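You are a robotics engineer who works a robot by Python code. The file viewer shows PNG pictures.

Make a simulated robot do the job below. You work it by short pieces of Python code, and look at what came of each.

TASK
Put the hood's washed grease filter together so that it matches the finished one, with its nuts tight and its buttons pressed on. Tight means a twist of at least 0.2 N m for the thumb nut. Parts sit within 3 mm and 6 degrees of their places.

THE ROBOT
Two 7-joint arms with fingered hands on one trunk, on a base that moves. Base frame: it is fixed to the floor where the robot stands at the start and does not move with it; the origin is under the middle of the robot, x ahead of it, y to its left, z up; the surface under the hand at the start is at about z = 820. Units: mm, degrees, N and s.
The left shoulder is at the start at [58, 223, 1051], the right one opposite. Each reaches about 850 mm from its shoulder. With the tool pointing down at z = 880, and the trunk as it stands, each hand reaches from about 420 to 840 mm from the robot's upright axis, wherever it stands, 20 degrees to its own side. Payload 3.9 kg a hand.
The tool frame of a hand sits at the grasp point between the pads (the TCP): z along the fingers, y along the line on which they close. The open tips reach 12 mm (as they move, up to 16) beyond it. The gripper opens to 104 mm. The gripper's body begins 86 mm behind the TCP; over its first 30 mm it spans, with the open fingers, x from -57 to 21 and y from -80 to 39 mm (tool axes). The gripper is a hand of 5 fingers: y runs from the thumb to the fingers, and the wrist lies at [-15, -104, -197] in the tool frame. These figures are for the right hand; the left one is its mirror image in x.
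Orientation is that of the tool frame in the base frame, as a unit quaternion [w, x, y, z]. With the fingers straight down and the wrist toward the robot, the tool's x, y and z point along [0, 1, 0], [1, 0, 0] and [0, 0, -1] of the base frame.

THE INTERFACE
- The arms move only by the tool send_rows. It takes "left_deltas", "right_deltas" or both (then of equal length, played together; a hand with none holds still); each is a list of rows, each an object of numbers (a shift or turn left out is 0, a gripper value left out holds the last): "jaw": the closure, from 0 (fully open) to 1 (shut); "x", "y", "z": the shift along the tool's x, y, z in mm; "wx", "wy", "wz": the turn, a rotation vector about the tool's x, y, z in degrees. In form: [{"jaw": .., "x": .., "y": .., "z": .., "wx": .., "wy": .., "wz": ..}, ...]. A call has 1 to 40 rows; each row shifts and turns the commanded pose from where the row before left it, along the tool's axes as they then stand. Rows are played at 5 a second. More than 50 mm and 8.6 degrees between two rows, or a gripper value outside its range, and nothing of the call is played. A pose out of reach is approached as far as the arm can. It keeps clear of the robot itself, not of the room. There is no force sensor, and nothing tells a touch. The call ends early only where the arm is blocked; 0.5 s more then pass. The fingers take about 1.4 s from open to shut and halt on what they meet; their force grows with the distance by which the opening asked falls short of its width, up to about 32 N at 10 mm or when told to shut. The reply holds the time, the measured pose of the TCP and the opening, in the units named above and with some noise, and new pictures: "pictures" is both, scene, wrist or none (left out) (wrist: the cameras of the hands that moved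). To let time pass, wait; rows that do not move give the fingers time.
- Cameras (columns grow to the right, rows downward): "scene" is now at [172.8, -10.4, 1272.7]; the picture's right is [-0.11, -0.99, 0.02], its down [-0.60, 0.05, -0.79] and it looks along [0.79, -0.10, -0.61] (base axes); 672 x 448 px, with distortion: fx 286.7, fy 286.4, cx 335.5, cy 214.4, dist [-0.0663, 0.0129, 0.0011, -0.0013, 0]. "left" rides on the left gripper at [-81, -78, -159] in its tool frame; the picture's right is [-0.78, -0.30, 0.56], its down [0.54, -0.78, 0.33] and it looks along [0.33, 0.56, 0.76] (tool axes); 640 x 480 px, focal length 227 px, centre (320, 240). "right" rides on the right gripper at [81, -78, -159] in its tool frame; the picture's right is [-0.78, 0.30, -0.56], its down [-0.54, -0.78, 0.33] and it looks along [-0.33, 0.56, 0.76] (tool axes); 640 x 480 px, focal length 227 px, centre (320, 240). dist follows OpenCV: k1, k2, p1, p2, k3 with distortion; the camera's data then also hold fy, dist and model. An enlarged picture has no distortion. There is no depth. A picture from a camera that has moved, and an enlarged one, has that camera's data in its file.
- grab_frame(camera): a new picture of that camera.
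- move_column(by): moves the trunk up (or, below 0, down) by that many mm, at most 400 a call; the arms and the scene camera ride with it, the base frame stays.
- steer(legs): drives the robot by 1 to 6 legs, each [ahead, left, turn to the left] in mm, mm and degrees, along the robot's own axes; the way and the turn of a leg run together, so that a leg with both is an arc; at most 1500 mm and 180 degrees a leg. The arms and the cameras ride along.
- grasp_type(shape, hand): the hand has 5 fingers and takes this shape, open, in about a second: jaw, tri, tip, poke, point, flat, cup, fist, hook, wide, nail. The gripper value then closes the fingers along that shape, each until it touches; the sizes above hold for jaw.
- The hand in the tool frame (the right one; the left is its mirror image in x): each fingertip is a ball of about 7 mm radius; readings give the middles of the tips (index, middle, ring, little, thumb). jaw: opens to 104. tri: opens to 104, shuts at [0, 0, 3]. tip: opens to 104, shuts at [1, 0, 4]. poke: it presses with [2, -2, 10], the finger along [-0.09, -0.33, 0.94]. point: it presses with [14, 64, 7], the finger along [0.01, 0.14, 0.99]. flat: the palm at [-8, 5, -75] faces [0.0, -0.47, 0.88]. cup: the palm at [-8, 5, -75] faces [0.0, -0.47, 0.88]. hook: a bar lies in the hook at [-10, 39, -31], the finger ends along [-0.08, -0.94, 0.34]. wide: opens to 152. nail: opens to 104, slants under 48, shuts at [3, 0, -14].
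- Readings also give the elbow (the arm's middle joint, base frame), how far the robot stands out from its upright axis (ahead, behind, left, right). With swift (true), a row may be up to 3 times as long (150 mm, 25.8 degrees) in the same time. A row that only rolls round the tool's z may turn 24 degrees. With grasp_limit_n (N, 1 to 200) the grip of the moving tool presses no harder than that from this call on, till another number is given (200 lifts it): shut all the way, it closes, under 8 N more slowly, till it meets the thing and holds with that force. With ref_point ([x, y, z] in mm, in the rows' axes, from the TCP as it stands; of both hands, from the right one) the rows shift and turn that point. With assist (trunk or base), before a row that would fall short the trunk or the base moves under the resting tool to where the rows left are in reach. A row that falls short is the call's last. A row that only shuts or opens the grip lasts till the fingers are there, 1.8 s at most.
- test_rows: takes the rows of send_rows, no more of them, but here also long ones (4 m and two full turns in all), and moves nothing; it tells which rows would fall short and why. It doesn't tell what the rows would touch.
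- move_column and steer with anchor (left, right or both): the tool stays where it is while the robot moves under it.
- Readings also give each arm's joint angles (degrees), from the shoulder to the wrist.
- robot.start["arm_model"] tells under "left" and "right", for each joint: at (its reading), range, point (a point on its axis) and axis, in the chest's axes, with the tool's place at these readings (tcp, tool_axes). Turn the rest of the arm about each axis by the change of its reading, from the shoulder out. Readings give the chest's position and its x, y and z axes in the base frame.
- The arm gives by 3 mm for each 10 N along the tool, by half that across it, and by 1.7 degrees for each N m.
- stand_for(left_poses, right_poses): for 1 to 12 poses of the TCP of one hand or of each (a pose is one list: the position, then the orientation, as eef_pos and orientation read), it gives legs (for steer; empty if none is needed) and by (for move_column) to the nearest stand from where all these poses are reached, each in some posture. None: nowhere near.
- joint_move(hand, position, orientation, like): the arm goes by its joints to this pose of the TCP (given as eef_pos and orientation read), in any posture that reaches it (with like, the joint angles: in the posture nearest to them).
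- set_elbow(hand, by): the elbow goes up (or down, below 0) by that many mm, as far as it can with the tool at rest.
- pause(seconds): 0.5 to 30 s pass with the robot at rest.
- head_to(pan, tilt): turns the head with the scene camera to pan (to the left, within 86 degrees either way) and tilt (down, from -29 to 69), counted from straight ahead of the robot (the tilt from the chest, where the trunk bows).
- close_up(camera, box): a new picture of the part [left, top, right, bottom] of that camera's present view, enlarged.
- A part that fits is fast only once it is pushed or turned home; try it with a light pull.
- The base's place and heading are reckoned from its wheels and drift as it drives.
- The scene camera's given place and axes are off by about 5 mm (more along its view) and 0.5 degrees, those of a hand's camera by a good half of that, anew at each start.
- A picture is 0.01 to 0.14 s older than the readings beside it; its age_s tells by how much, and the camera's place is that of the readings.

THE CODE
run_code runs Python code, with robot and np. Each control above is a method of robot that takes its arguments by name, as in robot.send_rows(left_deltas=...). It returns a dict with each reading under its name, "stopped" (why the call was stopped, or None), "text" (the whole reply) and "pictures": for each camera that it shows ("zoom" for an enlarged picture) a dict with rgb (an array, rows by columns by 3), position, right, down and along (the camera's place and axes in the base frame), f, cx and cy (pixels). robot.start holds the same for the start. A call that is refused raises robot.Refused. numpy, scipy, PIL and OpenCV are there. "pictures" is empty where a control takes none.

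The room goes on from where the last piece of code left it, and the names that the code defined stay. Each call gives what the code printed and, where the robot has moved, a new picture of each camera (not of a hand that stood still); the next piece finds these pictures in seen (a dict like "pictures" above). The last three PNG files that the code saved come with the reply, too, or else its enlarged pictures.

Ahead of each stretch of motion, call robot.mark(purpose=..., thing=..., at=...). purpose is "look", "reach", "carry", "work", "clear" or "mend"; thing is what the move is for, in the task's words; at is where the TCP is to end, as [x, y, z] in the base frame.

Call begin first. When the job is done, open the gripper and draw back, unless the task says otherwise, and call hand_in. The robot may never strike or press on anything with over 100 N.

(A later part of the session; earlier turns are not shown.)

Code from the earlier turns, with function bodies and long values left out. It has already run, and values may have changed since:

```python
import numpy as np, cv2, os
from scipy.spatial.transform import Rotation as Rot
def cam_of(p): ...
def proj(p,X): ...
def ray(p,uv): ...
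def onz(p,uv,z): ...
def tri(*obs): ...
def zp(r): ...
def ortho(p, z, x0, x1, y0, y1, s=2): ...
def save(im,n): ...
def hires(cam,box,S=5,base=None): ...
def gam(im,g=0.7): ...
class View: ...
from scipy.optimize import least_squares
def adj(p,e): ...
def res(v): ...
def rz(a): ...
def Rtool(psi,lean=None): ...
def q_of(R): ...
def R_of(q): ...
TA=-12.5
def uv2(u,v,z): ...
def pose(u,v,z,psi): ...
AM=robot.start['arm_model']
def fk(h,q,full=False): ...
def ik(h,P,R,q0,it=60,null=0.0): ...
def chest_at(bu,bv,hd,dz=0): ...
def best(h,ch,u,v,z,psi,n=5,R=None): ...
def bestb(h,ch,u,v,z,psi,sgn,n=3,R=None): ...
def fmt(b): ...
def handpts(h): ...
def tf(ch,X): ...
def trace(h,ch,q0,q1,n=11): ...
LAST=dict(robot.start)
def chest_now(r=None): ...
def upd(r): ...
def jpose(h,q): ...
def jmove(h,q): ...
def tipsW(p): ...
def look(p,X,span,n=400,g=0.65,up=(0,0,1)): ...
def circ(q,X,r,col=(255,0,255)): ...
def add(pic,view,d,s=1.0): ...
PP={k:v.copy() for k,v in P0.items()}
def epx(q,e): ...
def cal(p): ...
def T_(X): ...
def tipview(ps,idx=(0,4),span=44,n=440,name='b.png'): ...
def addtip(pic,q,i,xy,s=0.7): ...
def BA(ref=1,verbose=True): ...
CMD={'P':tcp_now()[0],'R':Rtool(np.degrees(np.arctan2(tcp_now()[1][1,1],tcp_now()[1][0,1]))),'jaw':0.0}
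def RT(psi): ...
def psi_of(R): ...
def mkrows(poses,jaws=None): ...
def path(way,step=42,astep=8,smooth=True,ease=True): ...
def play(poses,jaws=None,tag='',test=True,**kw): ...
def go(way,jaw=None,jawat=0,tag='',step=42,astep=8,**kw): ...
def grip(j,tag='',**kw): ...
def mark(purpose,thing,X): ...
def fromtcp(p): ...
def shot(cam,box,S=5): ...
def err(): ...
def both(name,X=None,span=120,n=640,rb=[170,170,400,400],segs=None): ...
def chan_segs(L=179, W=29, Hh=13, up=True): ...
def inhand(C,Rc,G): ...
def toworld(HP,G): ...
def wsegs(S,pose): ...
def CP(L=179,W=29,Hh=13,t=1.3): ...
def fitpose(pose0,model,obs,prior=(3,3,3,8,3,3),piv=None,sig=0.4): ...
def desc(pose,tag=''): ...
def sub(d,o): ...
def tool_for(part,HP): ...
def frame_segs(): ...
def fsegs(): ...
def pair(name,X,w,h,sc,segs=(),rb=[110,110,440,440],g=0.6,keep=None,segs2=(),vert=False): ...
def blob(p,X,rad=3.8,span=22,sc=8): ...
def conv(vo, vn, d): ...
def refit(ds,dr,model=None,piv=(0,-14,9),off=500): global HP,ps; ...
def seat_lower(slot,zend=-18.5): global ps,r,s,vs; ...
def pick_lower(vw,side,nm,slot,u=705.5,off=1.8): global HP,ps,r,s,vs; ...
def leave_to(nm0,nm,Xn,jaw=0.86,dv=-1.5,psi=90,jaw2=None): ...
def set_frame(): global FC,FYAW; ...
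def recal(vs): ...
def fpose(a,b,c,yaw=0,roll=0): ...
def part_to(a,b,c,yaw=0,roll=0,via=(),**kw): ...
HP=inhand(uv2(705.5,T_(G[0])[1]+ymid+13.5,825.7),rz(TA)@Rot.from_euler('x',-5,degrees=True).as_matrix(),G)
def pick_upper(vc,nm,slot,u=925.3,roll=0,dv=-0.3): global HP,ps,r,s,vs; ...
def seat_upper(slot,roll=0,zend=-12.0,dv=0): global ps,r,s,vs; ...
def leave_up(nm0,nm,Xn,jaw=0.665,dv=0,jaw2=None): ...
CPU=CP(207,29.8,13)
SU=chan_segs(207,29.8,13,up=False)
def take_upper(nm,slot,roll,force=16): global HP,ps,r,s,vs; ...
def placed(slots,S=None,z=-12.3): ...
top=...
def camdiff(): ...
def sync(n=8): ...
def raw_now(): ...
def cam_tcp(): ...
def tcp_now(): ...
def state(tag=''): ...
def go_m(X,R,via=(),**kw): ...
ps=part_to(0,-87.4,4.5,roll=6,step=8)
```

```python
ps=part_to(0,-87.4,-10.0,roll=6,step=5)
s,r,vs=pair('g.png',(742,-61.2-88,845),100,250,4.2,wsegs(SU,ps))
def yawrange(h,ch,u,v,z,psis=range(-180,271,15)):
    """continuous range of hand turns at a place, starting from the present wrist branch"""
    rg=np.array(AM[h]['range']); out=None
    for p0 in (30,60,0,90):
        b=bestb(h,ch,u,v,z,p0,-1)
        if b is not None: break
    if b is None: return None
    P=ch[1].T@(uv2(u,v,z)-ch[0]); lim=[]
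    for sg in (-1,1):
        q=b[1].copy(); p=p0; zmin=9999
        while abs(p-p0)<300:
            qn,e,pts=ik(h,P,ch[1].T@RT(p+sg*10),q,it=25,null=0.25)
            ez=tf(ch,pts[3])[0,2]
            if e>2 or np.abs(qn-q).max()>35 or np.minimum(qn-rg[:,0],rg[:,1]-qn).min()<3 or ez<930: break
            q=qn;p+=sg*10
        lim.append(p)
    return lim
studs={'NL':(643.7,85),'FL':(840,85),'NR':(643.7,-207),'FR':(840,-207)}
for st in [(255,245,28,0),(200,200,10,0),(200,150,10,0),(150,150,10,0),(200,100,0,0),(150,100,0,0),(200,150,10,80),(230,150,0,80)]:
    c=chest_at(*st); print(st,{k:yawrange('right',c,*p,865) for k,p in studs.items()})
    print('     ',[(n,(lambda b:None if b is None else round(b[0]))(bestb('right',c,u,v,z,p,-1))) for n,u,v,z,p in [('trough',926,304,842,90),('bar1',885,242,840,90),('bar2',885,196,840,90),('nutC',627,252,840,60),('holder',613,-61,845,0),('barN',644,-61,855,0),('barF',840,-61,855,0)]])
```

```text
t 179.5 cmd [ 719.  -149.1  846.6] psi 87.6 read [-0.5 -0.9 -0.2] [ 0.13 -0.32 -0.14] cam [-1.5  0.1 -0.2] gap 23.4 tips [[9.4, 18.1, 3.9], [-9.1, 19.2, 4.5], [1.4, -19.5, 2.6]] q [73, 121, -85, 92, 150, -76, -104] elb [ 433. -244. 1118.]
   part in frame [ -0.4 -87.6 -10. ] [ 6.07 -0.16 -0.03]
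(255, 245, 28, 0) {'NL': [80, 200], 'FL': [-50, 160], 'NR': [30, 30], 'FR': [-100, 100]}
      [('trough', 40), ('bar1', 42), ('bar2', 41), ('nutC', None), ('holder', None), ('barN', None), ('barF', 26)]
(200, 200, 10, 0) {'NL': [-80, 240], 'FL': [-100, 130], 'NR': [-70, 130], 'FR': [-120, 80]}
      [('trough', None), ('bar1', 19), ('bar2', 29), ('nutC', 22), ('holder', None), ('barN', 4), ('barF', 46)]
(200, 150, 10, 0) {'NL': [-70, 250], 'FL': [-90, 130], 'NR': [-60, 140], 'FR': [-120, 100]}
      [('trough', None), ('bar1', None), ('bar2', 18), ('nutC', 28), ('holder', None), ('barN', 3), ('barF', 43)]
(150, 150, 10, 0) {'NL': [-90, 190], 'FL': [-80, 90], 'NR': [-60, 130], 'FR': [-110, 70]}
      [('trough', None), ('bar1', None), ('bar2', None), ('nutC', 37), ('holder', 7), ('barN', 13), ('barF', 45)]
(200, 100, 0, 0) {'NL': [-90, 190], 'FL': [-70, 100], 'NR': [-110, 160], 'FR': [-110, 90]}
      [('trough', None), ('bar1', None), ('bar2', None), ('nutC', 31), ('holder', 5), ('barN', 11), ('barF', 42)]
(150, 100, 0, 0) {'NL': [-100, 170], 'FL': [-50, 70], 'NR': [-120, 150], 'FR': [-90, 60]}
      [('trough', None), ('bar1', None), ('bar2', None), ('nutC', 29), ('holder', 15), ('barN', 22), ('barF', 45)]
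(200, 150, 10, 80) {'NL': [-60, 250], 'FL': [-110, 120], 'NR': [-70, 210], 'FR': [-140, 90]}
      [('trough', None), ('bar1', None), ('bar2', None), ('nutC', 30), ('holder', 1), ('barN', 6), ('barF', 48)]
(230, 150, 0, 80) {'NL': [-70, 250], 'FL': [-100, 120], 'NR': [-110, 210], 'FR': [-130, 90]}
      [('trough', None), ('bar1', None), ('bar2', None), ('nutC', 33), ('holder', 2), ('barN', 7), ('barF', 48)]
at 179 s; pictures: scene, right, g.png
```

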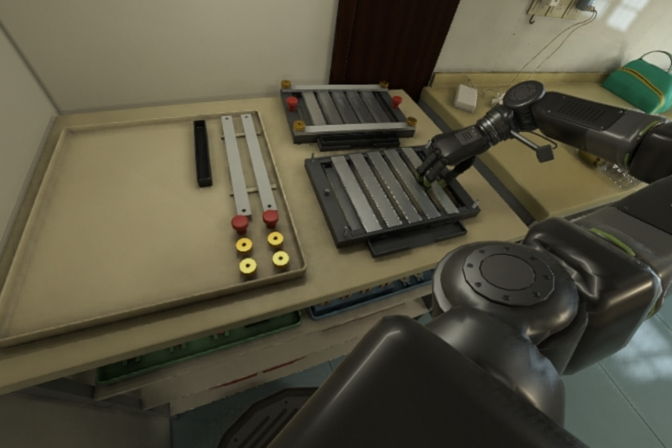

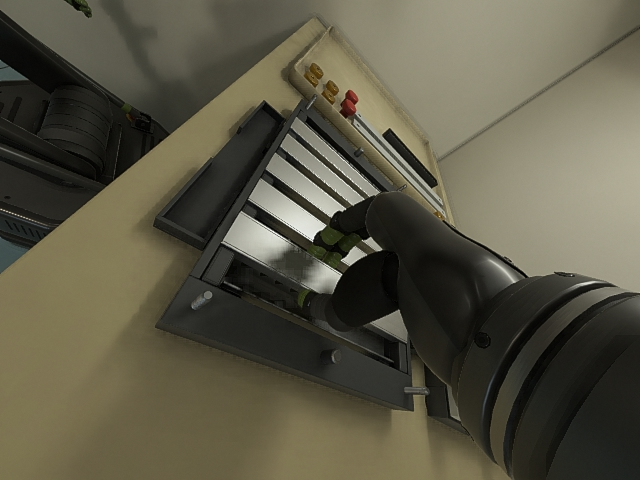

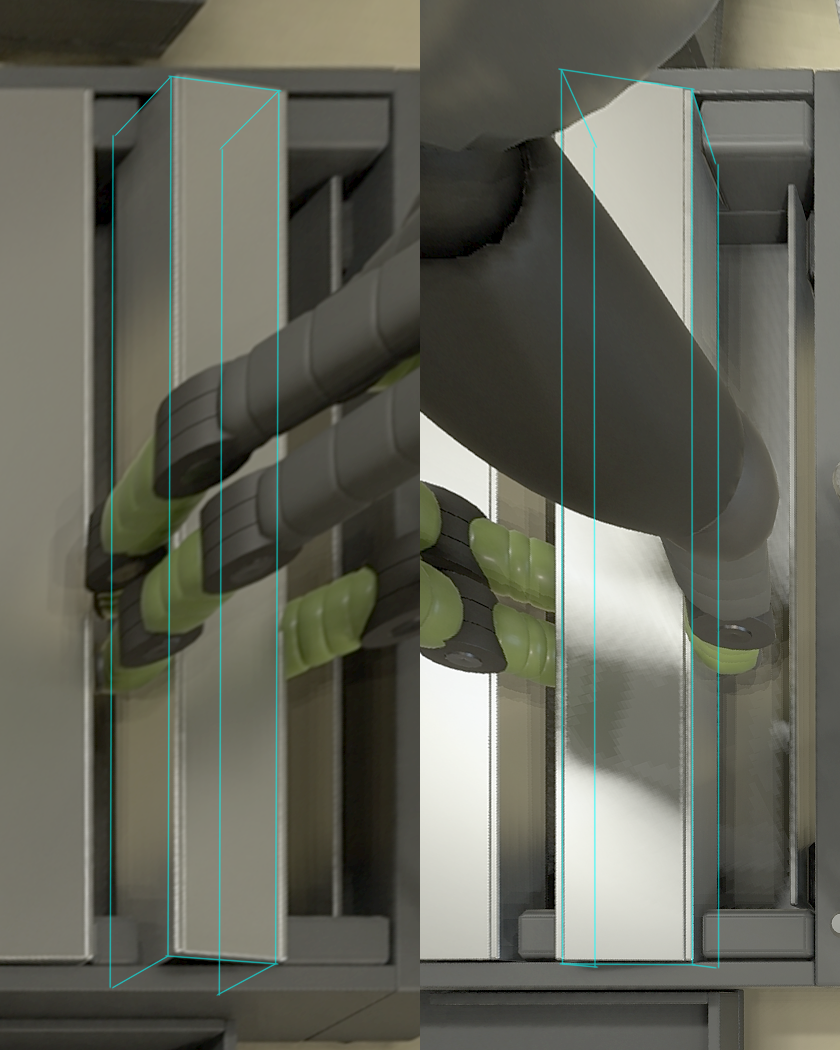

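```python
for st in [(255,245,28,0),(255,245,28,100),(255,245,28,200),(215,235,18,0),(215,235,18,100),(230,215,14,0),(230,215,14,100),(250,200,10,100)]:
    c=chest_at(*st); print(st)
    for n,u,v,z,p in [('trough',926,304,842,90),('bar1',885,242,840,90),('holder',613,-61,845,0),('holder180',613,-61,845,180),('barN',644,-61,855,0),('barN hi',644,-61,890,0),('barN180',644,-61,855,180),('barN180 hi',644,-61,890,180),('nutC',627,252,840,60)]:
        print('    ',n,fmt(bestb('right',c,u,v,z,p,-1)))
```

```text
(255, 245, 28, 0)
     trough (40, [80, 43, -57, 66, 95, -75, -45], [719, 0, 984])
     bar1 (42, [74, 56, -55, 83, 99, -73, -42], [691, -75, 982])
     holder None
     holder180 (19, [45, 113, -53, 124, 123, -96, -140], [501, -226, 1154])
     barN None
     barN hi None
     barN180 (16, [38, 111, -44, 118, 124, -99, -141], [521, -220, 1152])
     barN180 hi (13, [37, 114, -39, 117, 129, -102, -142], [512, -216, 1171])
     nutC None
(255, 245, 28, 100)
     trough (46, [69, 40, -53, 62, 91, -69, -53], [705, 9, 1034])
     bar1 (49, [61, 53, -51, 79, 94, -66, -49], [678, -68, 1034])
     holder None
     holder180 (24, [43, 103, -66, 120, 111, -84, -140], [536, -224, 1207])
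     barN None
     barN hi None
     barN180 (26, [38, 101, -57, 114, 113, -89, -142], [549, -220, 1200])
     barN180 hi (22, [39, 104, -54, 116, 116, -93, -141], [538, -222, 1217])
     nutC None
(255, 245, 28, 200)
     trough (47, [61, 32, -49, 49, 89, -63, -65], [690, 39, 1092])
     bar1 (55, [52, 46, -49, 69, 92, -60, -60], [664, -46, 1089])
     holder (9, [28, 103, -102, 135, -33, -54, 139], [540, -223, 1305])
     holder180 (30, [31, 92, -67, 110, 103, -74, -142], [571, -212, 1249])
     barN (10, [37, 106, -102, 134, -24, -47, 132], [526, -227, 1314])
     barN hi (5, [48, 114, -107, 139, -18, -43, 122], [485, -235, 1340])
     barN180 (29, [29, 90, -60, 105, 104, -80, -143], [575, -209, 1240])
     barN180 hi (29, [38, 94, -65, 109, 107, -83, -143], [566, -214, 1262])
     nutC (12, [36, 63, -72, 132, 15, -51, 49], [611, -139, 1109])
(215, 235, 18, 0)
     trough (18, [92, 11, -53, 20, 88, -80, -68], [657, 95, 1026])
     bar1 (37, [84, 32, -59, 56, 96, -78, -54], [650, -26, 988])
     holder None
     holder180 (1, [92, 83, -84, 111, 117, -114, -128], [492, -249, 1049])
     barN (0, [69, 116, -69, 144, 59, -54, 63], [329, -282, 1125])
     barN hi (1, [75, 116, -64, 143, 69, -60, 57], [320, -283, 1116])
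     barN180 (0, [103, 79, -95, 103, 117, -115, -132], [513, -237, 1059])
     barN180 hi (0, [130, 77, -120, 103, 123, -115, -132], [512, -235, 1093])
     nutC (9, [80, 55, -73, 135, 61, -69, 39], [599, -146, 995])
(215, 235, 18, 100)
     trough None
     bar1 (43, [73, 29, -55, 51, 91, -72, -62], [637, -13, 1037])
     holder (1, [47, 110, -82, 143, 16, -45, 94], [380, -278, 1229])
     holder180 (13, [71, 80, -80, 107, 107, -102, -135], [501, -242, 1122])
     barN (4, [50, 107, -77, 140, 26, -46, 86], [387, -279, 1218])
     barN hi (2, [56, 111, -74, 142, 37, -47, 78], [365, -280, 1228])
     barN180 (11, [80, 76, -86, 100, 108, -104, -137], [519, -231, 1125])
     barN180 hi (7, [87, 78, -88, 102, 111, -108, -135], [516, -234, 1137])
     nutC (14, [61, 54, -73, 130, 44, -62, 35], [573, -149, 1030])
(230, 215, 14, 0)
     trough None
     bar1 (38, [85, 24, -60, 55, 94, -77, -52], [654, -33, 989])
     holder None
     holder180 (5, [99, 75, -93, 112, 119, -110, -125], [510, -267, 1055])
     barN None
     barN hi None
     barN180 (3, [105, 71, -98, 105, 120, -112, -128], [529, -254, 1065])
     barN180 hi (0, [113, 71, -101, 104, 124, -115, -126], [528, -254, 1081])
     nutC (11, [84, 45, -77, 133, 59, -70, 42], [619, -145, 995])
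(230, 215, 14, 100)
     trough None
     bar1 (43, [75, 21, -57, 49, 90, -72, -60], [641, -20, 1038])
     holder None
     holder180 (15, [80, 73, -88, 108, 107, -100, -130], [517, -260, 1117])
     barN (2, [49, 99, -72, 142, 27, -54, 84], [399, -310, 1185])
     barN hi None
     barN180 (12, [86, 69, -92, 102, 109, -103, -133], [534, -248, 1123])
     barN180 hi (9, [92, 71, -94, 103, 113, -106, -131], [532, -252, 1138])
     nutC (16, [64, 44, -76, 128, 42, -65, 37], [587, -148, 1017])
(250, 200, 10, 100)
     trough None
     bar1 (39, [76, 16, -60, 49, 89, -70, -58], [647, -30, 1038])
     holder None
     holder180 (16, [84, 67, -92, 110, 108, -99, -126], [532, -275, 1115])
     barN (0, [43, 91, -64, 144, 27, -62, 82], [411, -331, 1152])
     barN hi None
     barN180 (14, [88, 64, -95, 104, 110, -101, -129], [549, -263, 1122])
     barN180 hi (11, [94, 65, -96, 105, 114, -104, -128], [547, -266, 1139])
     nutC (17, [66, 37, -80, 127, 40, -67, 39], [601, -147, 1008])
at 179 s; pictures: none, as the robot has not moved
```

```python
X=T_(CMD['P']); mark('clear','fifth upper channel (light baffle)',(X[0],X[1],990))
grip(0.68,tag='open')
go([((X[0],X[1]-1.5,X[2]+22),None)],step=12,tag=None)
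r=upd(robot.move_column(by=120)); print(r['text'])
CMD['P'],CMD['R']=sync()
state()
p=shot('scene',[290,170,480,300],6); View(cal(p),845,uv2(741,-61,0),340,250,3.4,TA).show('i.png',0.6,segs=placed((88,44,0,-44,-88),top))
```

```text
open t 180.8 cmd [ 719.  -149.1  846.6] psi 87.6 read [-0.2 -3.1 -0.8] [ 0.26 -0.41 -0.39] cam [-0.1 -1.7 -0. ] gap 33.6 tips [[9.6, 23.2, 4.8], [-8.9, 22.5, 3.0], [0.7, -25.6, 2.9]] q [74, 121, -86, 92, 150, -76, -104] elb [ 433. -244. 1118.]
t: 183.6
left_eef_pos: [225.2, 404.5, 665.9]
left_orientation: [-0.208, 0.721, -0.169, 0.639]
left_finger_gap: 103.9
left_shape: jaw
left_fingertips: [[-6.6, 58.4, 2.1], [10.7, 59.3, 4.5], [28.2, 60.3, -0.2], [43.5, 56.6, -19.5], [-0.3, -58.8, 2.1]]
left_joint angles: [-63.6, 5.5, 17.1, 84.8, 124.8, -68.2, 96.7]
left_elbow: [-23.6, 358.9, 1030.0]
right_eef_pos: [669.0, -302.4, 986.8]
right_orientation: [0.028, 0.132, 0.989, 0.063]
right_finger_gap: 33.4
right_shape: tri
right_fingertips: [[9.6, 23.2, 4.8], [-8.1, 24.8, 4.3], [-24.9, -6.3, -55.6], [-35.6, -8.2, -61.3], [0.0, -24.7, 2.9]]
right_joint angles: [79.3, 115.3, -86.3, 89.0, 140.6, -79.9, -93.7]
right_elbow: [355.3, -350.5, 1207.5]
trunk travel left (down, up): [-295.0, 96.0]
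robot x, y, heading: [301.9, 183.9, 15.8]
stands out: [273.0, 373.0, 415.0, 745.0]
chest position: [283.0, 174.2, 1181.2]
chest axes: [[0.9617, 0.2725, -0.0312], [-0.2725, 0.9621, 0.0018], [0.0305, 0.0067, 0.9995]]
head pan, tilt: [-48.0, 45.1]
sync: true cmd - mine [ -0.3   -0.58 119.28] [ 0.05 -0.04 -0.09] rms 0.47
 t 183.6 cmd [ 718.7 -151.2  987.9] psi 87.5 read [-0.1  0.7 -1.1] [-0.04 -0.18 -0.05] cam [ 0.3 -1.6 -1.4] gap 33.4 tips [[9.6, 23.2, 4.8], [-8.1, 24.8, 4.3], [0.0, -24.7, 2.9]] q [79, 115, -86, 89, 141, -80, -94] elb [ 423. -265. 1208.]
at 184 s; pictures: scene, right, left, i.png
```

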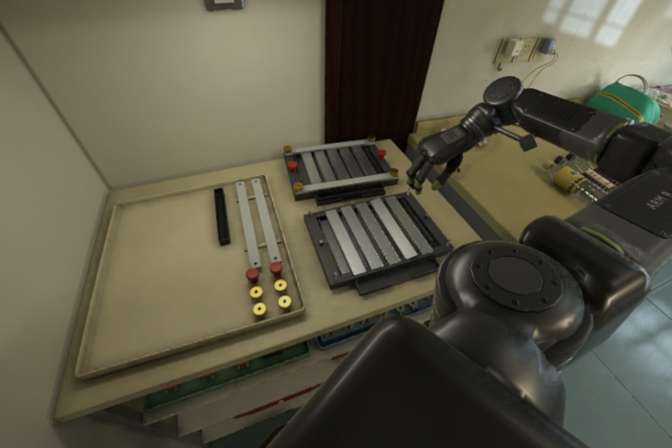

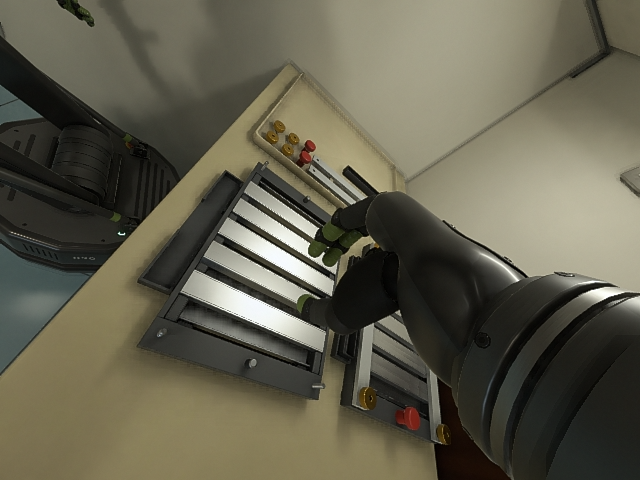

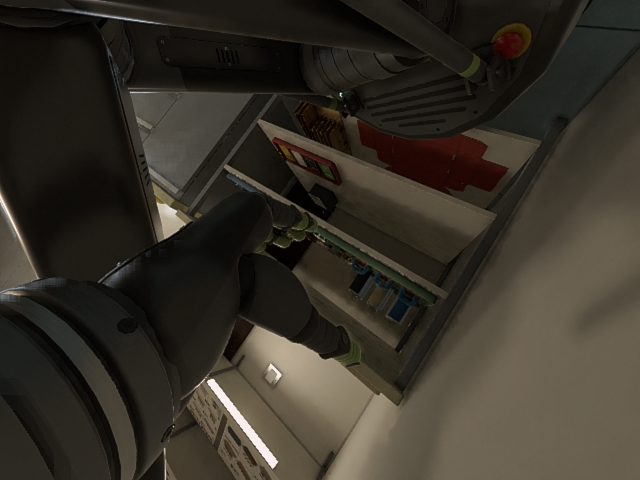

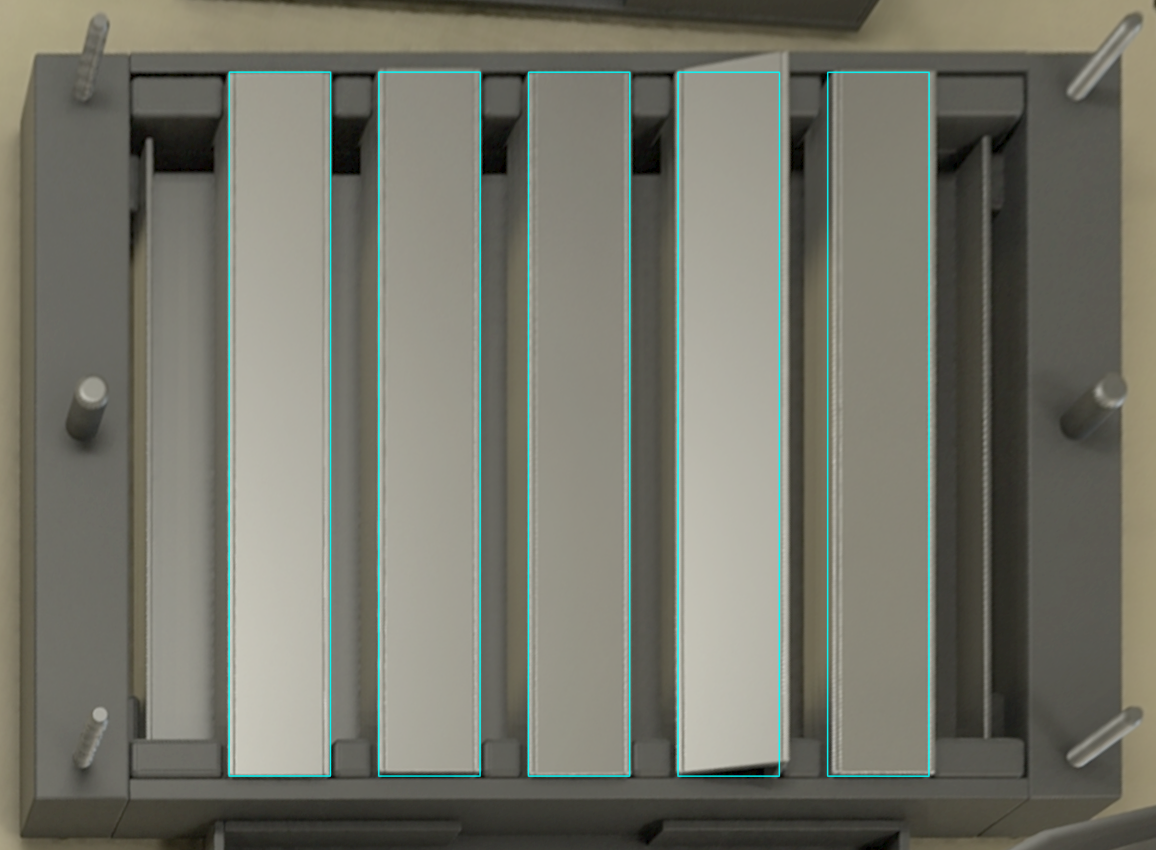

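```python
r0=shot('right',[130,200,400,420],4); View(cal(r0),845,uv2(741,-110,0),140,250,4,TA).show('j.png',0.6,segs=placed((0,-44,-88),top))
mark('mend','fourth upper channel (light baffle)',(741,-138,856))
go([((741,-138,872),90)],step=35)
go([((741,-138,855.5),90)],step=5)
s,r,vs=pair('g.png',(742,-120,845),130,250,4,placed((0,-44,-88),top))
```

```text
t 185.0 cmd [ 741. -138.  872.] psi 90.0 read [-1.7  0.3 -0.6] [ 0.15 -0.33  0.1 ] cam [ 0.3 -0.4 -0.8] gap 33.4 tips [[9.6, 23.2, 4.8], [-8.1, 24.8, 4.3], [0.0, -24.7, 2.9]] q [76, 104, -100, 85, 137, -66, -100] elb [ 483. -254. 1195.]
 t 186.3 cmd [ 741.  -138.   855.5] psi 90.0 read [-1.2  0.3  2.7] [ 0.29 -0.54 -0.02] cam [0.  1.4 2.7] gap 33.8 tips [[9.6, 23.2, 4.8], [-9.2, 22.4, 4.2], [-0.9, -24.9, 3.8]] q [75, 103, -102, 84, 139, -64, -102] elb [ 488. -254. 1191.]
at 186 s; pictures: scene, right, j.png, g.png
```

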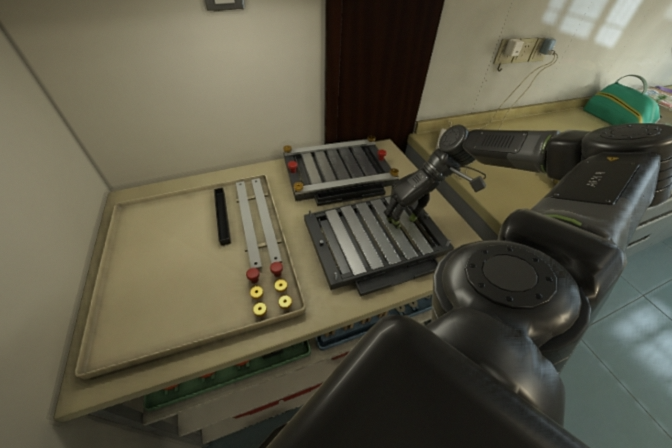

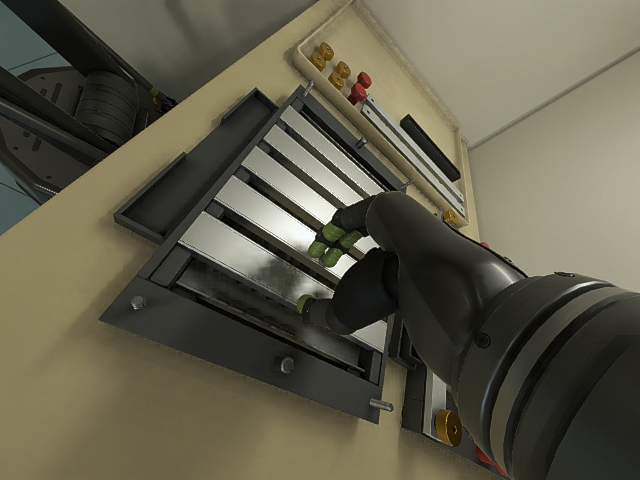

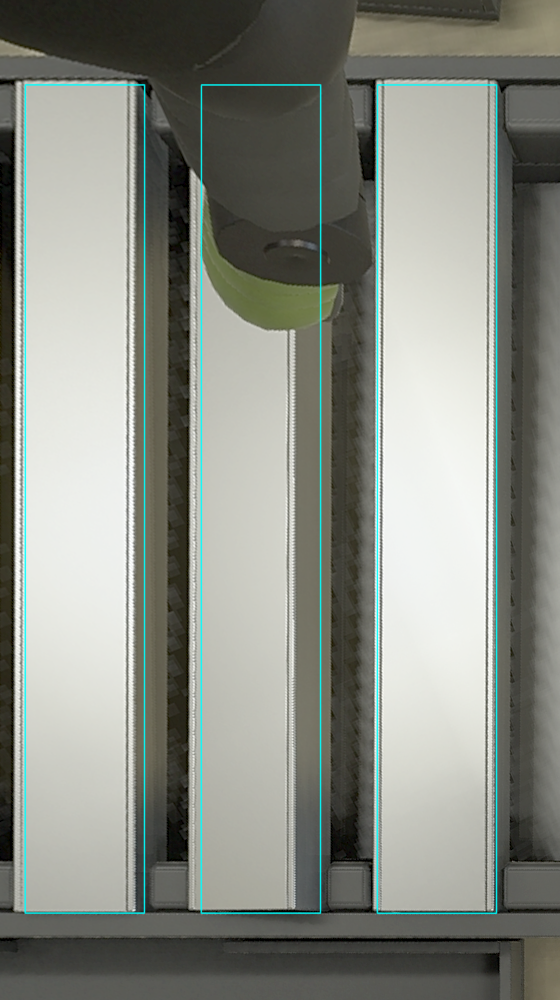

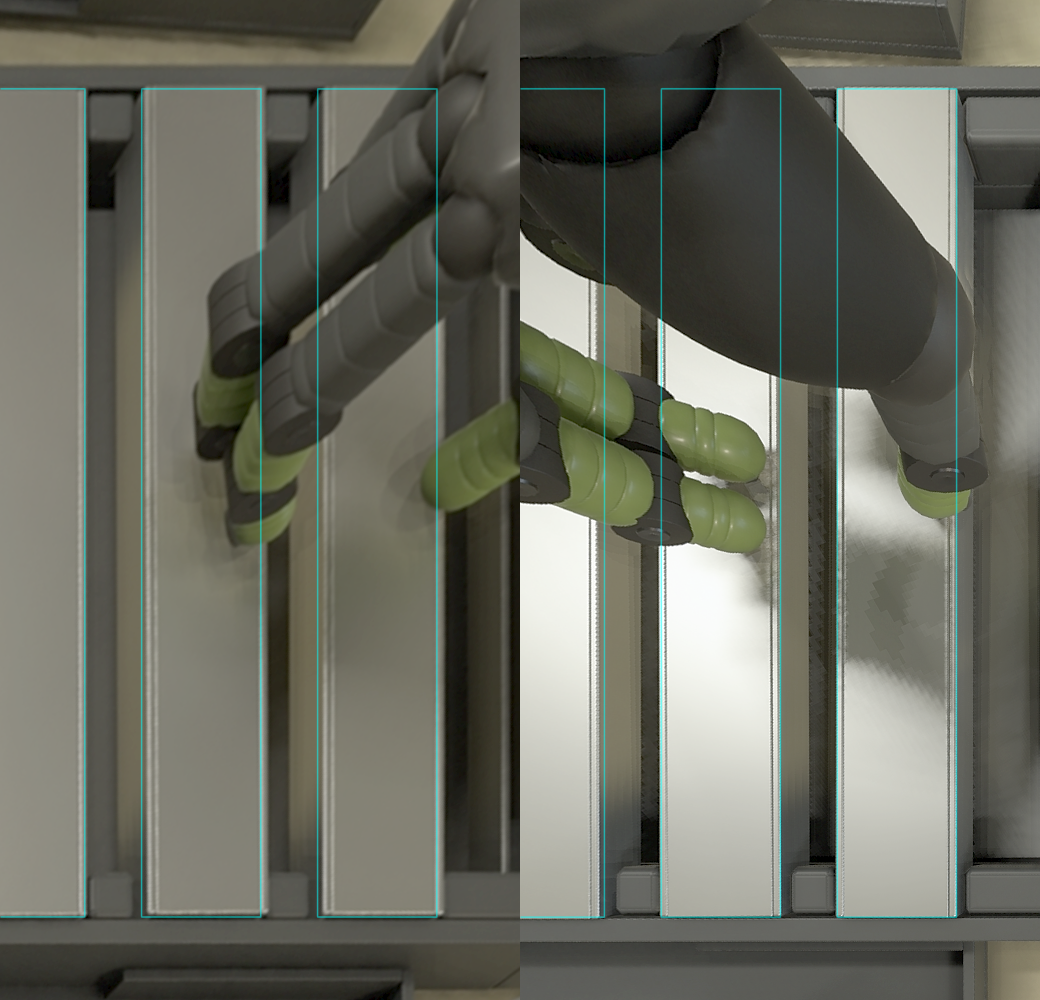

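```python
mark('reach','first clamp bar',(885.4,243.5,841))
go([((741,-138,875),None),((765,-100,897),90),((865,205,897),90),((885.4,243.5,858),90)],step=42,jaw=0.70,jawat=0.1)
def box_segs(L,W,Hh):
    c=[(a*L/2,b*W/2) for a,b in((1,1),(1,-1),(-1,-1),(-1,1))]; S=[]
    for i in range(4):
        p,q=c[i],c[(i+1)%4]; S+=[[(*p,Hh),(*q,Hh)],[(*p,0),(*q,0)],[(*p,0),(*p,Hh)]]
    return np.array(S,float)
def circle_segs(c,rad,n=20):
    a=np.linspace(0,2*np.pi,n+1); P=np.array(c)+np.stack([rad*np.cos(a),rad*np.sin(a),0*a],1); return np.stack([P[:-1],P[1:]],1)
SB=np.concatenate([box_segs(316,24,7.5)]+[circle_segs((k*146,0,7.5),3.8) for k in (1,-1)])
s,r,vs=pair('h.png',(885,235,840.5),130,350,3.6,wsegs(SB,(uv2(885.4,242.2,833),rz(TA))))
q=[look(cal(p),uv2(735,220,836),90,500) for p in (s,r)]; save(np.hstack([a['rgb'] for a in q]),'k.png')
```

```text
t 189.3 cmd [885.4 243.5 858. ] psi 90.0 read [0.1 0.3 2.4] [-0.11 -0.01 -0.02] cam [0.3 0.4 2.3] gap 32.4 tips [[7.6, 22.3, 5.0], [-9.2, 22.4, 4.2], [0.1, -22.5, 2.9]] q [78, 52, -90, 70, 117, -53, -57] elb [ 683.  -58. 1130.]
at 189 s; pictures: scene, right, h.png, k.png
```

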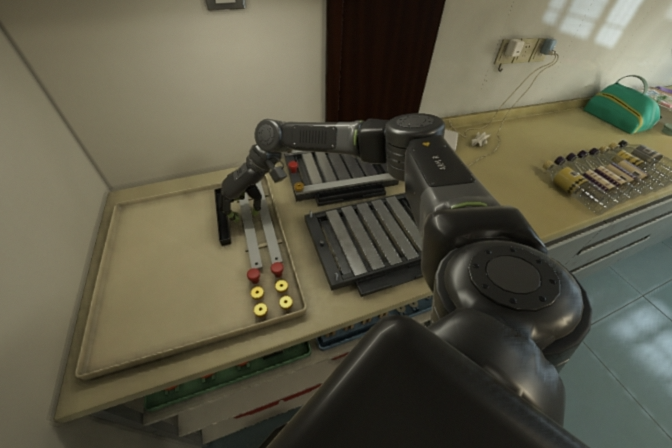

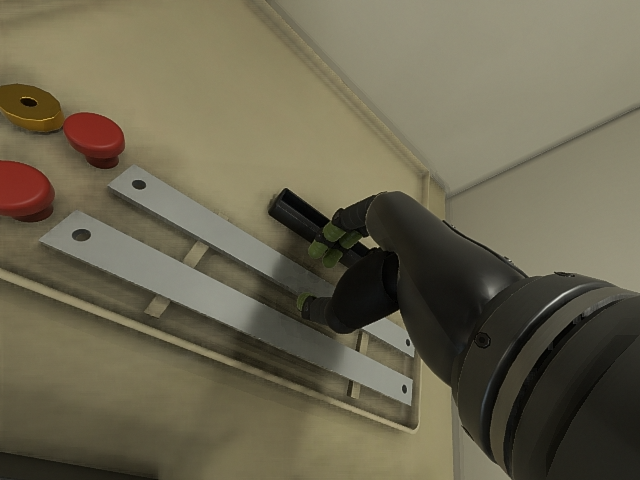

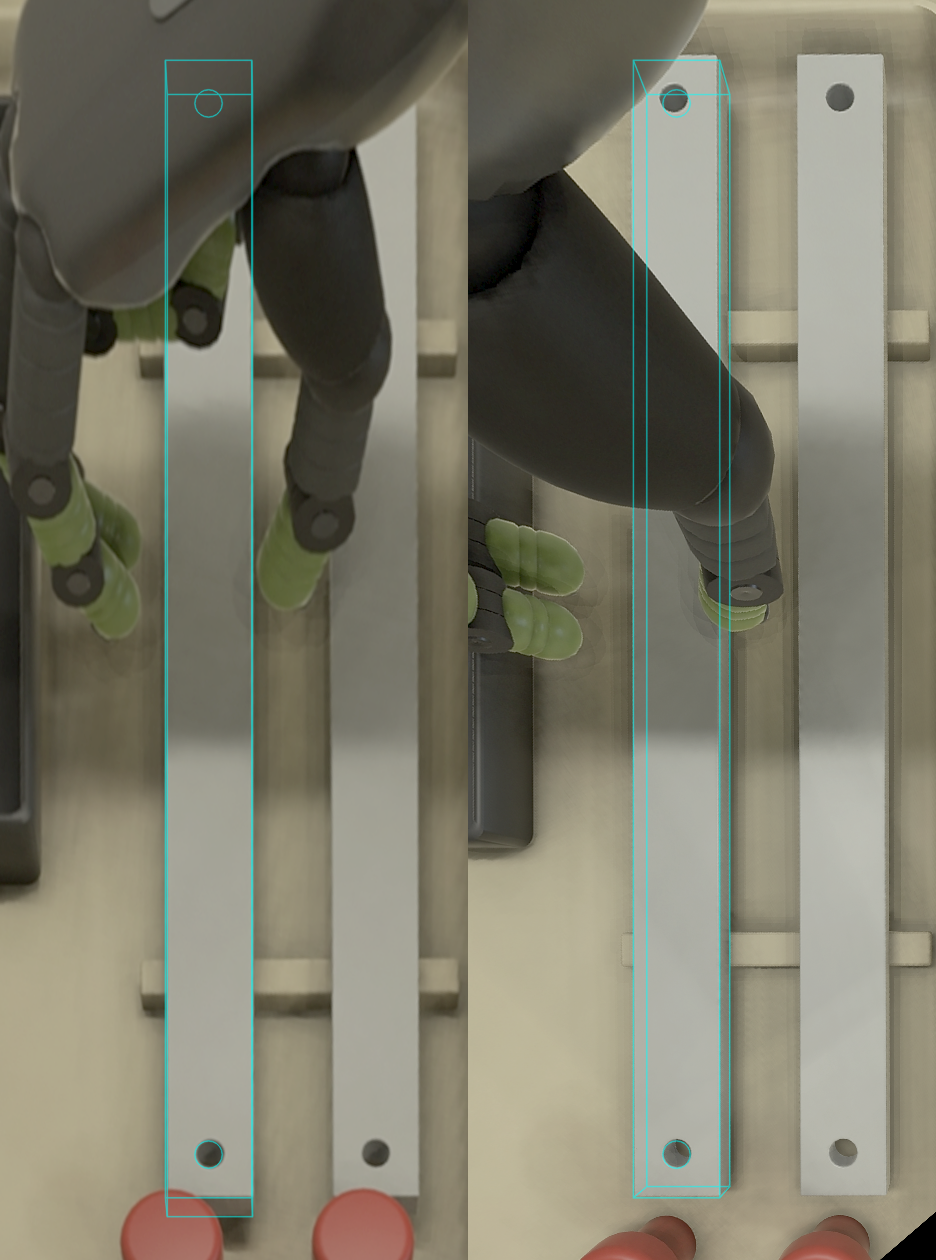

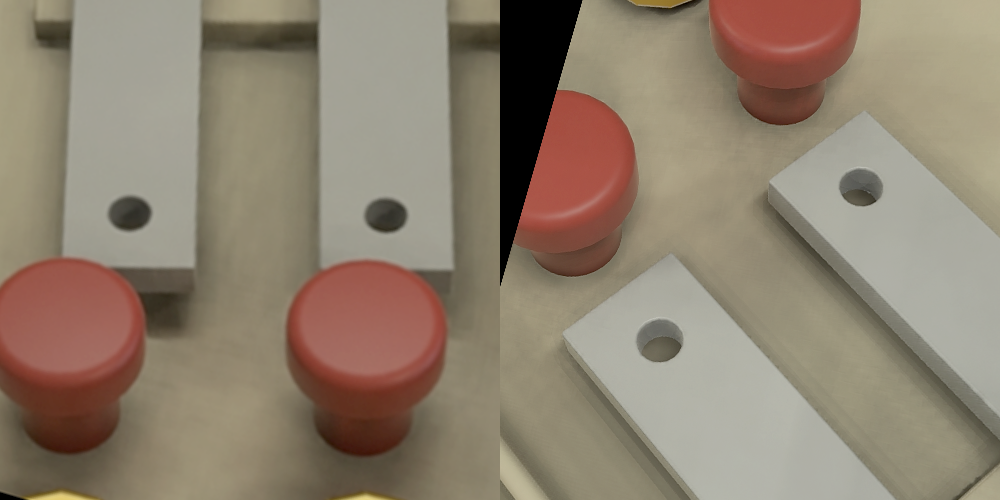

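```python
def take_bar(vc,nm,a,psi,dv=1.3,u=885.6,zc=838.2):
    global HP,ps,s,r,vs,BY
    go([((u,vc+dv,zc),90)],step=7)
    assert T_(raw_now()[0])[2]<842.5
    grip(1.0,grasp_limit_n=22)
    G=tcp_now(); tp=np.array(LAST['right_fingertips']); ymid=((tp[0,1]+tp[1,1])/2+tp[4,1])/2
    assert 31<(tp[0,1]+tp[1,1])/2-tp[4,1]<41
    HP=inhand(uv2(885.6,T_(G[0])[1]+ymid,833),rz(TA),G); BY=psi-90
    X,R=tool_for(fpose(a,0,31,BY),HP); X0=T_(CMD['P'])
    mark('carry',nm,X-[0,0,27])
    go([((X0[0],X0[1],X0[2]+22),None),((X0[0]-3,X0[1]-8,902),None),((X[0]+3,X[1]+15,905),R),(X,R)],step=36,astep=7)
    ps=toworld(HP,tcp_now()); desc(ps)
def stud_segs(names):
    S=[]
    for n in names:
        c=PP[n]; S+=list(circle_segs(c,2.6)); S.append([c,c-[0,0,21.5]])
    return np.array(S)
def ends(name,a,z=875,keep=None):
    """both stud places, from both cameras"""
    ims=[];out=[]
    s=shot('scene',[290,160,470,300],6) if keep is None else keep[0]; r=shot('right',[40,100,470,440],4) if keep is None else keep[1]
    for p in (s,r):
        row=[]
        for b in (146.1,-146.1):
            v=View(cal(p),z,fpose(a,b,0)[0],70,60,7,TA); out.append(v)
            im0=gam(v.im,0.6); im=v.show(None,0.6,segs=wsegs(SB,ps))
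            for A,B in stud_segs(['sFL','sFR'] if a>0 else ['sNL','sNR']):
                A_2,B_2=v.pix(np.array([A,B])); cv2.line(im,tuple((A_2*16).astype(int)),tuple((B_2*16).astype(int)),(255,200,0),1,cv2.LINE_AA,4)
            row.append(cv2.addWeighted(im,0.55,im0,0.45,0))
        ims.append(np.hstack(row))
    save(np.vstack(ims),name); return s,r,out
take_bar(242.2,'first clamp bar',98.4,0)
s,r,vs=ends('f.png',98.4)
```

```text
t 190.3 cmd [885.6 243.5 838.2] psi 90.0 read [0.7 0.4 0.9] [ 0.01 -0.11 -0.02] cam [1.3 0.8 0.1] gap 32.4 tips [[7.6, 22.3, 5.0], [-9.2, 22.4, 4.2], [0.1, -22.5, 2.9]] q [75, 51, -89, 68, 117, -51, -60] elb [ 682.  -53. 1116.]
 t 191.4 cmd [885.6 243.5 838.2] psi 90.0 read [0.7 0.6 1.3] [ 0.14 -0.22 -0.02] cam [1.3 1.  0.6] gap 20.2 tips [[9.2, 15.0, 3.9], [-7.4, 16.0, 3.5], [-0.7, -20.8, 2.6]] q [75, 51, -89, 68, 117, -51, -60] elb [ 683.  -53. 1116.]
 t 195.7 cmd [842.4 -61.6 881. ] psi -0.0 read [-1.8  0.1 -2.6] [-0.26 -0.23  0.16] cam [-0.4  0.5 -1.2] gap 15.9 tips [[7.2, 14.3, 3.5], [-9.2, 14.9, 4.6], [0.9, -18.8, 2.9]] q [79, 99, -97, 111, 51, -46, 59] elb [ 507. -244. 1178.]
 centre [838.8 -60.9 873.7] roll,pitch,yaw [-8.000e-02 -2.700e-01 -8.981e+01]
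at 196 s; pictures: scene, right, f.png
```

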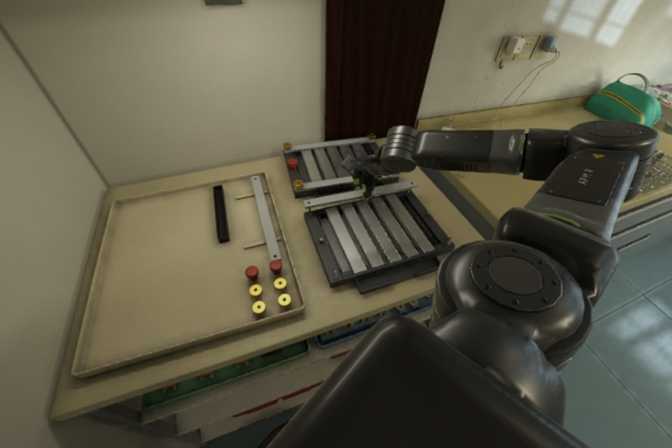

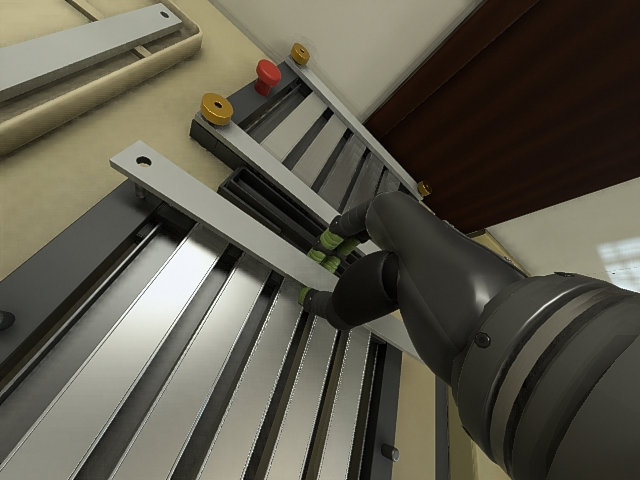

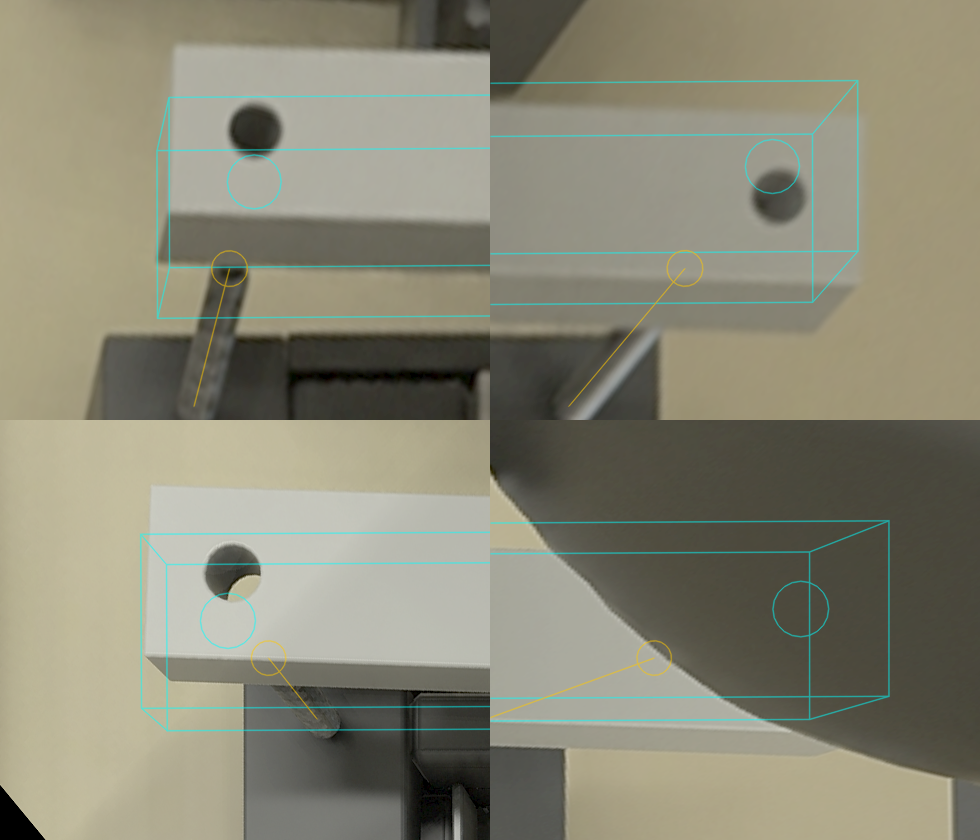

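```python
CPB={'hn':(-146.1,0,7.6),'hf':(146.1,0,7.6)}
for en,e in (('n',-1),('f',1)):
    for sn,sg in (('l',1),('r',-1)): CPB[en+sn+'T']=(e*158,sg*12,7.6); CPB[en+sn+'b']=(e*158,sg*12,0)
CPB={k:np.array(v,float) for k,v in CPB.items()}
def fitbar(picks,offs,lines=()):
    """picks: 4 dicts in the pixels of the whole picture; offs: where the studs show against the overlay"""
    global ps,HP
    org=[(0,0),(490,0),(0,420),(490,420)]; C0,R0=ps; piv=np.array([0,0,4.])
    def mk(v):
        R=R0@Rot.from_rotvec(np.radians(v[3:])).as_matrix(); return C0+R0@(v[:3]+piv)-R@piv,R
    def f(v):
        C,R=mk(v); r=[v/np.array([3,3,3,8,3,3.])]
        for vw,d,o,of in zip(vs,picks,org,offs):
            for n,xy in d.items(): r.append((vw.pix(C+R@CPB[n])-(np.array(xy)-o-of))/vw.sc/(0.2 if n[0]=='h' else 0.35))
        for i,a,b,xy in lines:
            A,B=vs[i].pix(np.array([C+R@CPB[a],C+R@CPB[b]])); d=(B-A)/np.linalg.norm(B-A); e=np.array(xy)-org[i]-offs[i]-A
            r.append([(d[0]*e[1]-d[1]*e[0])/vs[i].sc/0.3])
        return np.concatenate(r)
    sl=least_squares(f,np.zeros(6),loss='soft_l1',f_scale=2); print('fit',sl.x.round(2),'res',sl.fun[6:].round(1))
    ps=mk(sl.x); HP=inhand(*ps,tcp_now()); holes()
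def holes():
    for n in ('hn','hf'):
        h=ps[0]+ps[1]@(CPB[n]*[1,1,0]); k=min(('sFL','sFR','sNL','sNR'),key=lambda k:np.linalg.norm(PP[k]-h)); print('   hole (underside) -',k,T_(h-PP[k]).round(1))
fitbar([dict(hn=(255,129),nlT=(175,45),nrT=(170,212),nrb=(158,262)),dict(hf=(778,196),flT=(866,114),frT=(859,284),frb=(815,333)),dict(hn=(232,573),nlT=(152,486),nrT=(146,656),nrb=(169,680)),{}],
       [(4,-2),(5,-1),(4,2),(4,2)],lines=[(3,'nrT','frT',(495,719)),(3,'nrT','frT',(780,731)),(2,'nrT','frT',(485,667)),(2,'nlT','flT',(485,496))])
def bar_to(a,hz,**kw):
    """holes over the studs, underside hz above their tips; keeps the present tracking offset"""
    global ps
    L,Rr=(PP['sFL'],PP['sFR']) if a>0 else (PP['sNL'],PP['sNR']); c=(L+Rr)/2+[0,0,hz]; d=(Rr-L)*(1 if BY<0 else -1)
    X,R=tool_for((c,rz(np.degrees(np.arctan2(d[1],d[0])))),HP); P,Rm=tcp_now()
    go([(X-T_(P-CMD['P']),CMD['R']@Rm.T@R)],**kw); ps=toworld(HP,tcp_now()); holes()
bar_to(98.4,3,step=6,astep=1.5)
s,r,vs=ends('f.png',98.4,z=872)
```

```text
fit [-0.06  1.23 -0.15 -0.85 -0.11 -2.31] res [ 1.2  1.6  0.1 -0.  -0.2  0.1 -0.2  1.3  0.  -0.  -0.4  0.2  0.7 -0.5
 -0.   0.7  0.1 -0.8 -0.8 -1.2 -1.4 -0.4 -0.1  0.4 -0.5  0.6  0.1  0.9]
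   hole (underside) - sFL [5.3 0.1 6.5]
   hole (underside) - sFR [-5.4  0.4  8.2]
 t 196.4 cmd [842.4 -61.9 876.7] psi 2.1 read [0.5 0.1 0.2] [-0.04 -0.09  0.17] cam [ 0.7 -1.4 -0.4] gap 15.5 tips [[7.2, 14.3, 3.5], [-9.2, 14.9, 4.6], [-0.2, -18.7, 3.3]] q [78, 100, -97, 110, 52, -43, 57] elb [ 510. -247. 1178.]
   hole (underside) - sFL [ 1.6 -0.6  5.1]
   hole (underside) - sFR [ 0.8 -0.5  4.3]
at 196 s; pictures: scene, right, f.png
```

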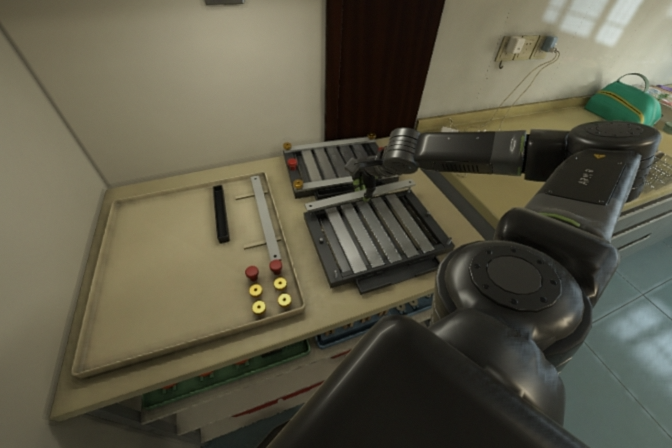

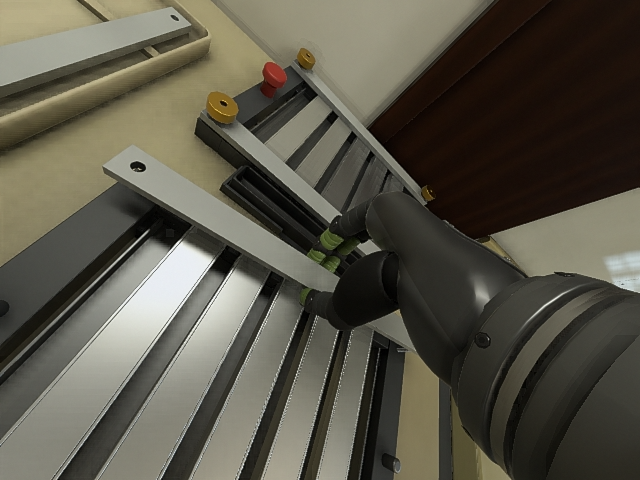

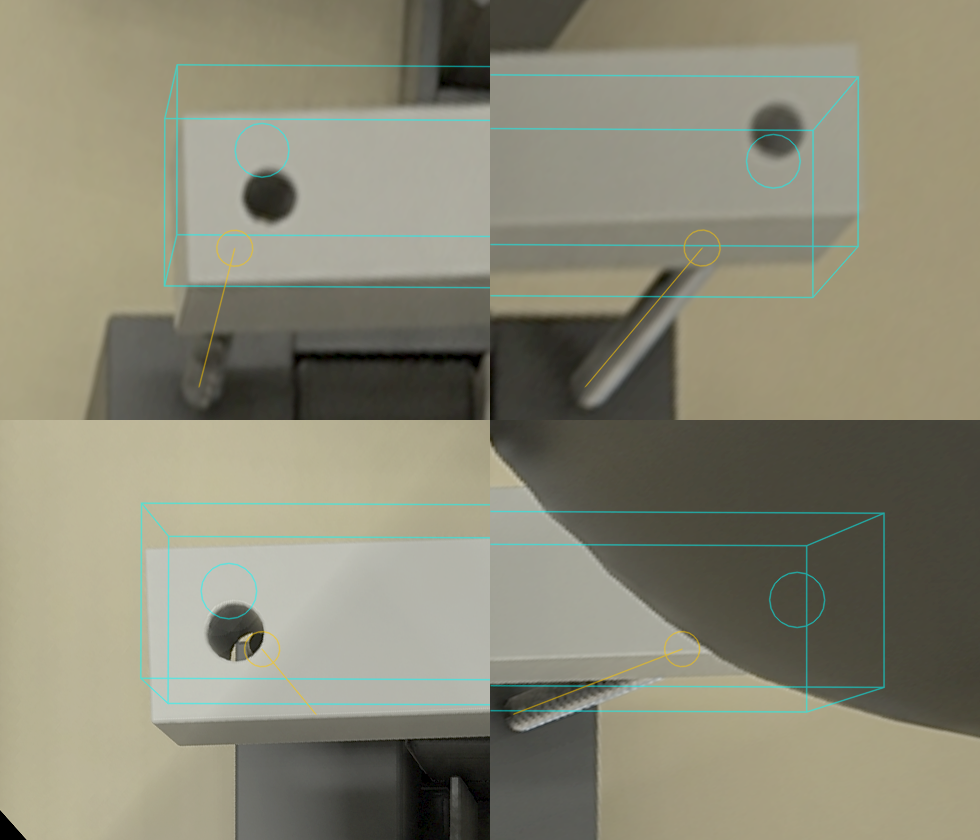

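```python
upd(robot.pause(seconds=1.0)); state()
ps=toworld(HP,tcp_now()); s,r,vs=ends('f.png',98.4,z=872)
```

```text
t 197.4 cmd [842.4 -61.9 876.7] psi 2.1 read [0.4 0.2 0.4] [-0.04 -0.09  0.17] cam [ 0.6 -1.3 -0.3] gap 15.5 tips [[7.2, 14.3, 3.5], [-9.2, 14.9, 4.6], [-0.2, -18.7, 3.3]] q [78, 100, -97, 110, 52, -43, 57] elb [ 510. -247. 1178.]
at 197 s; pictures: scene, f.png
```

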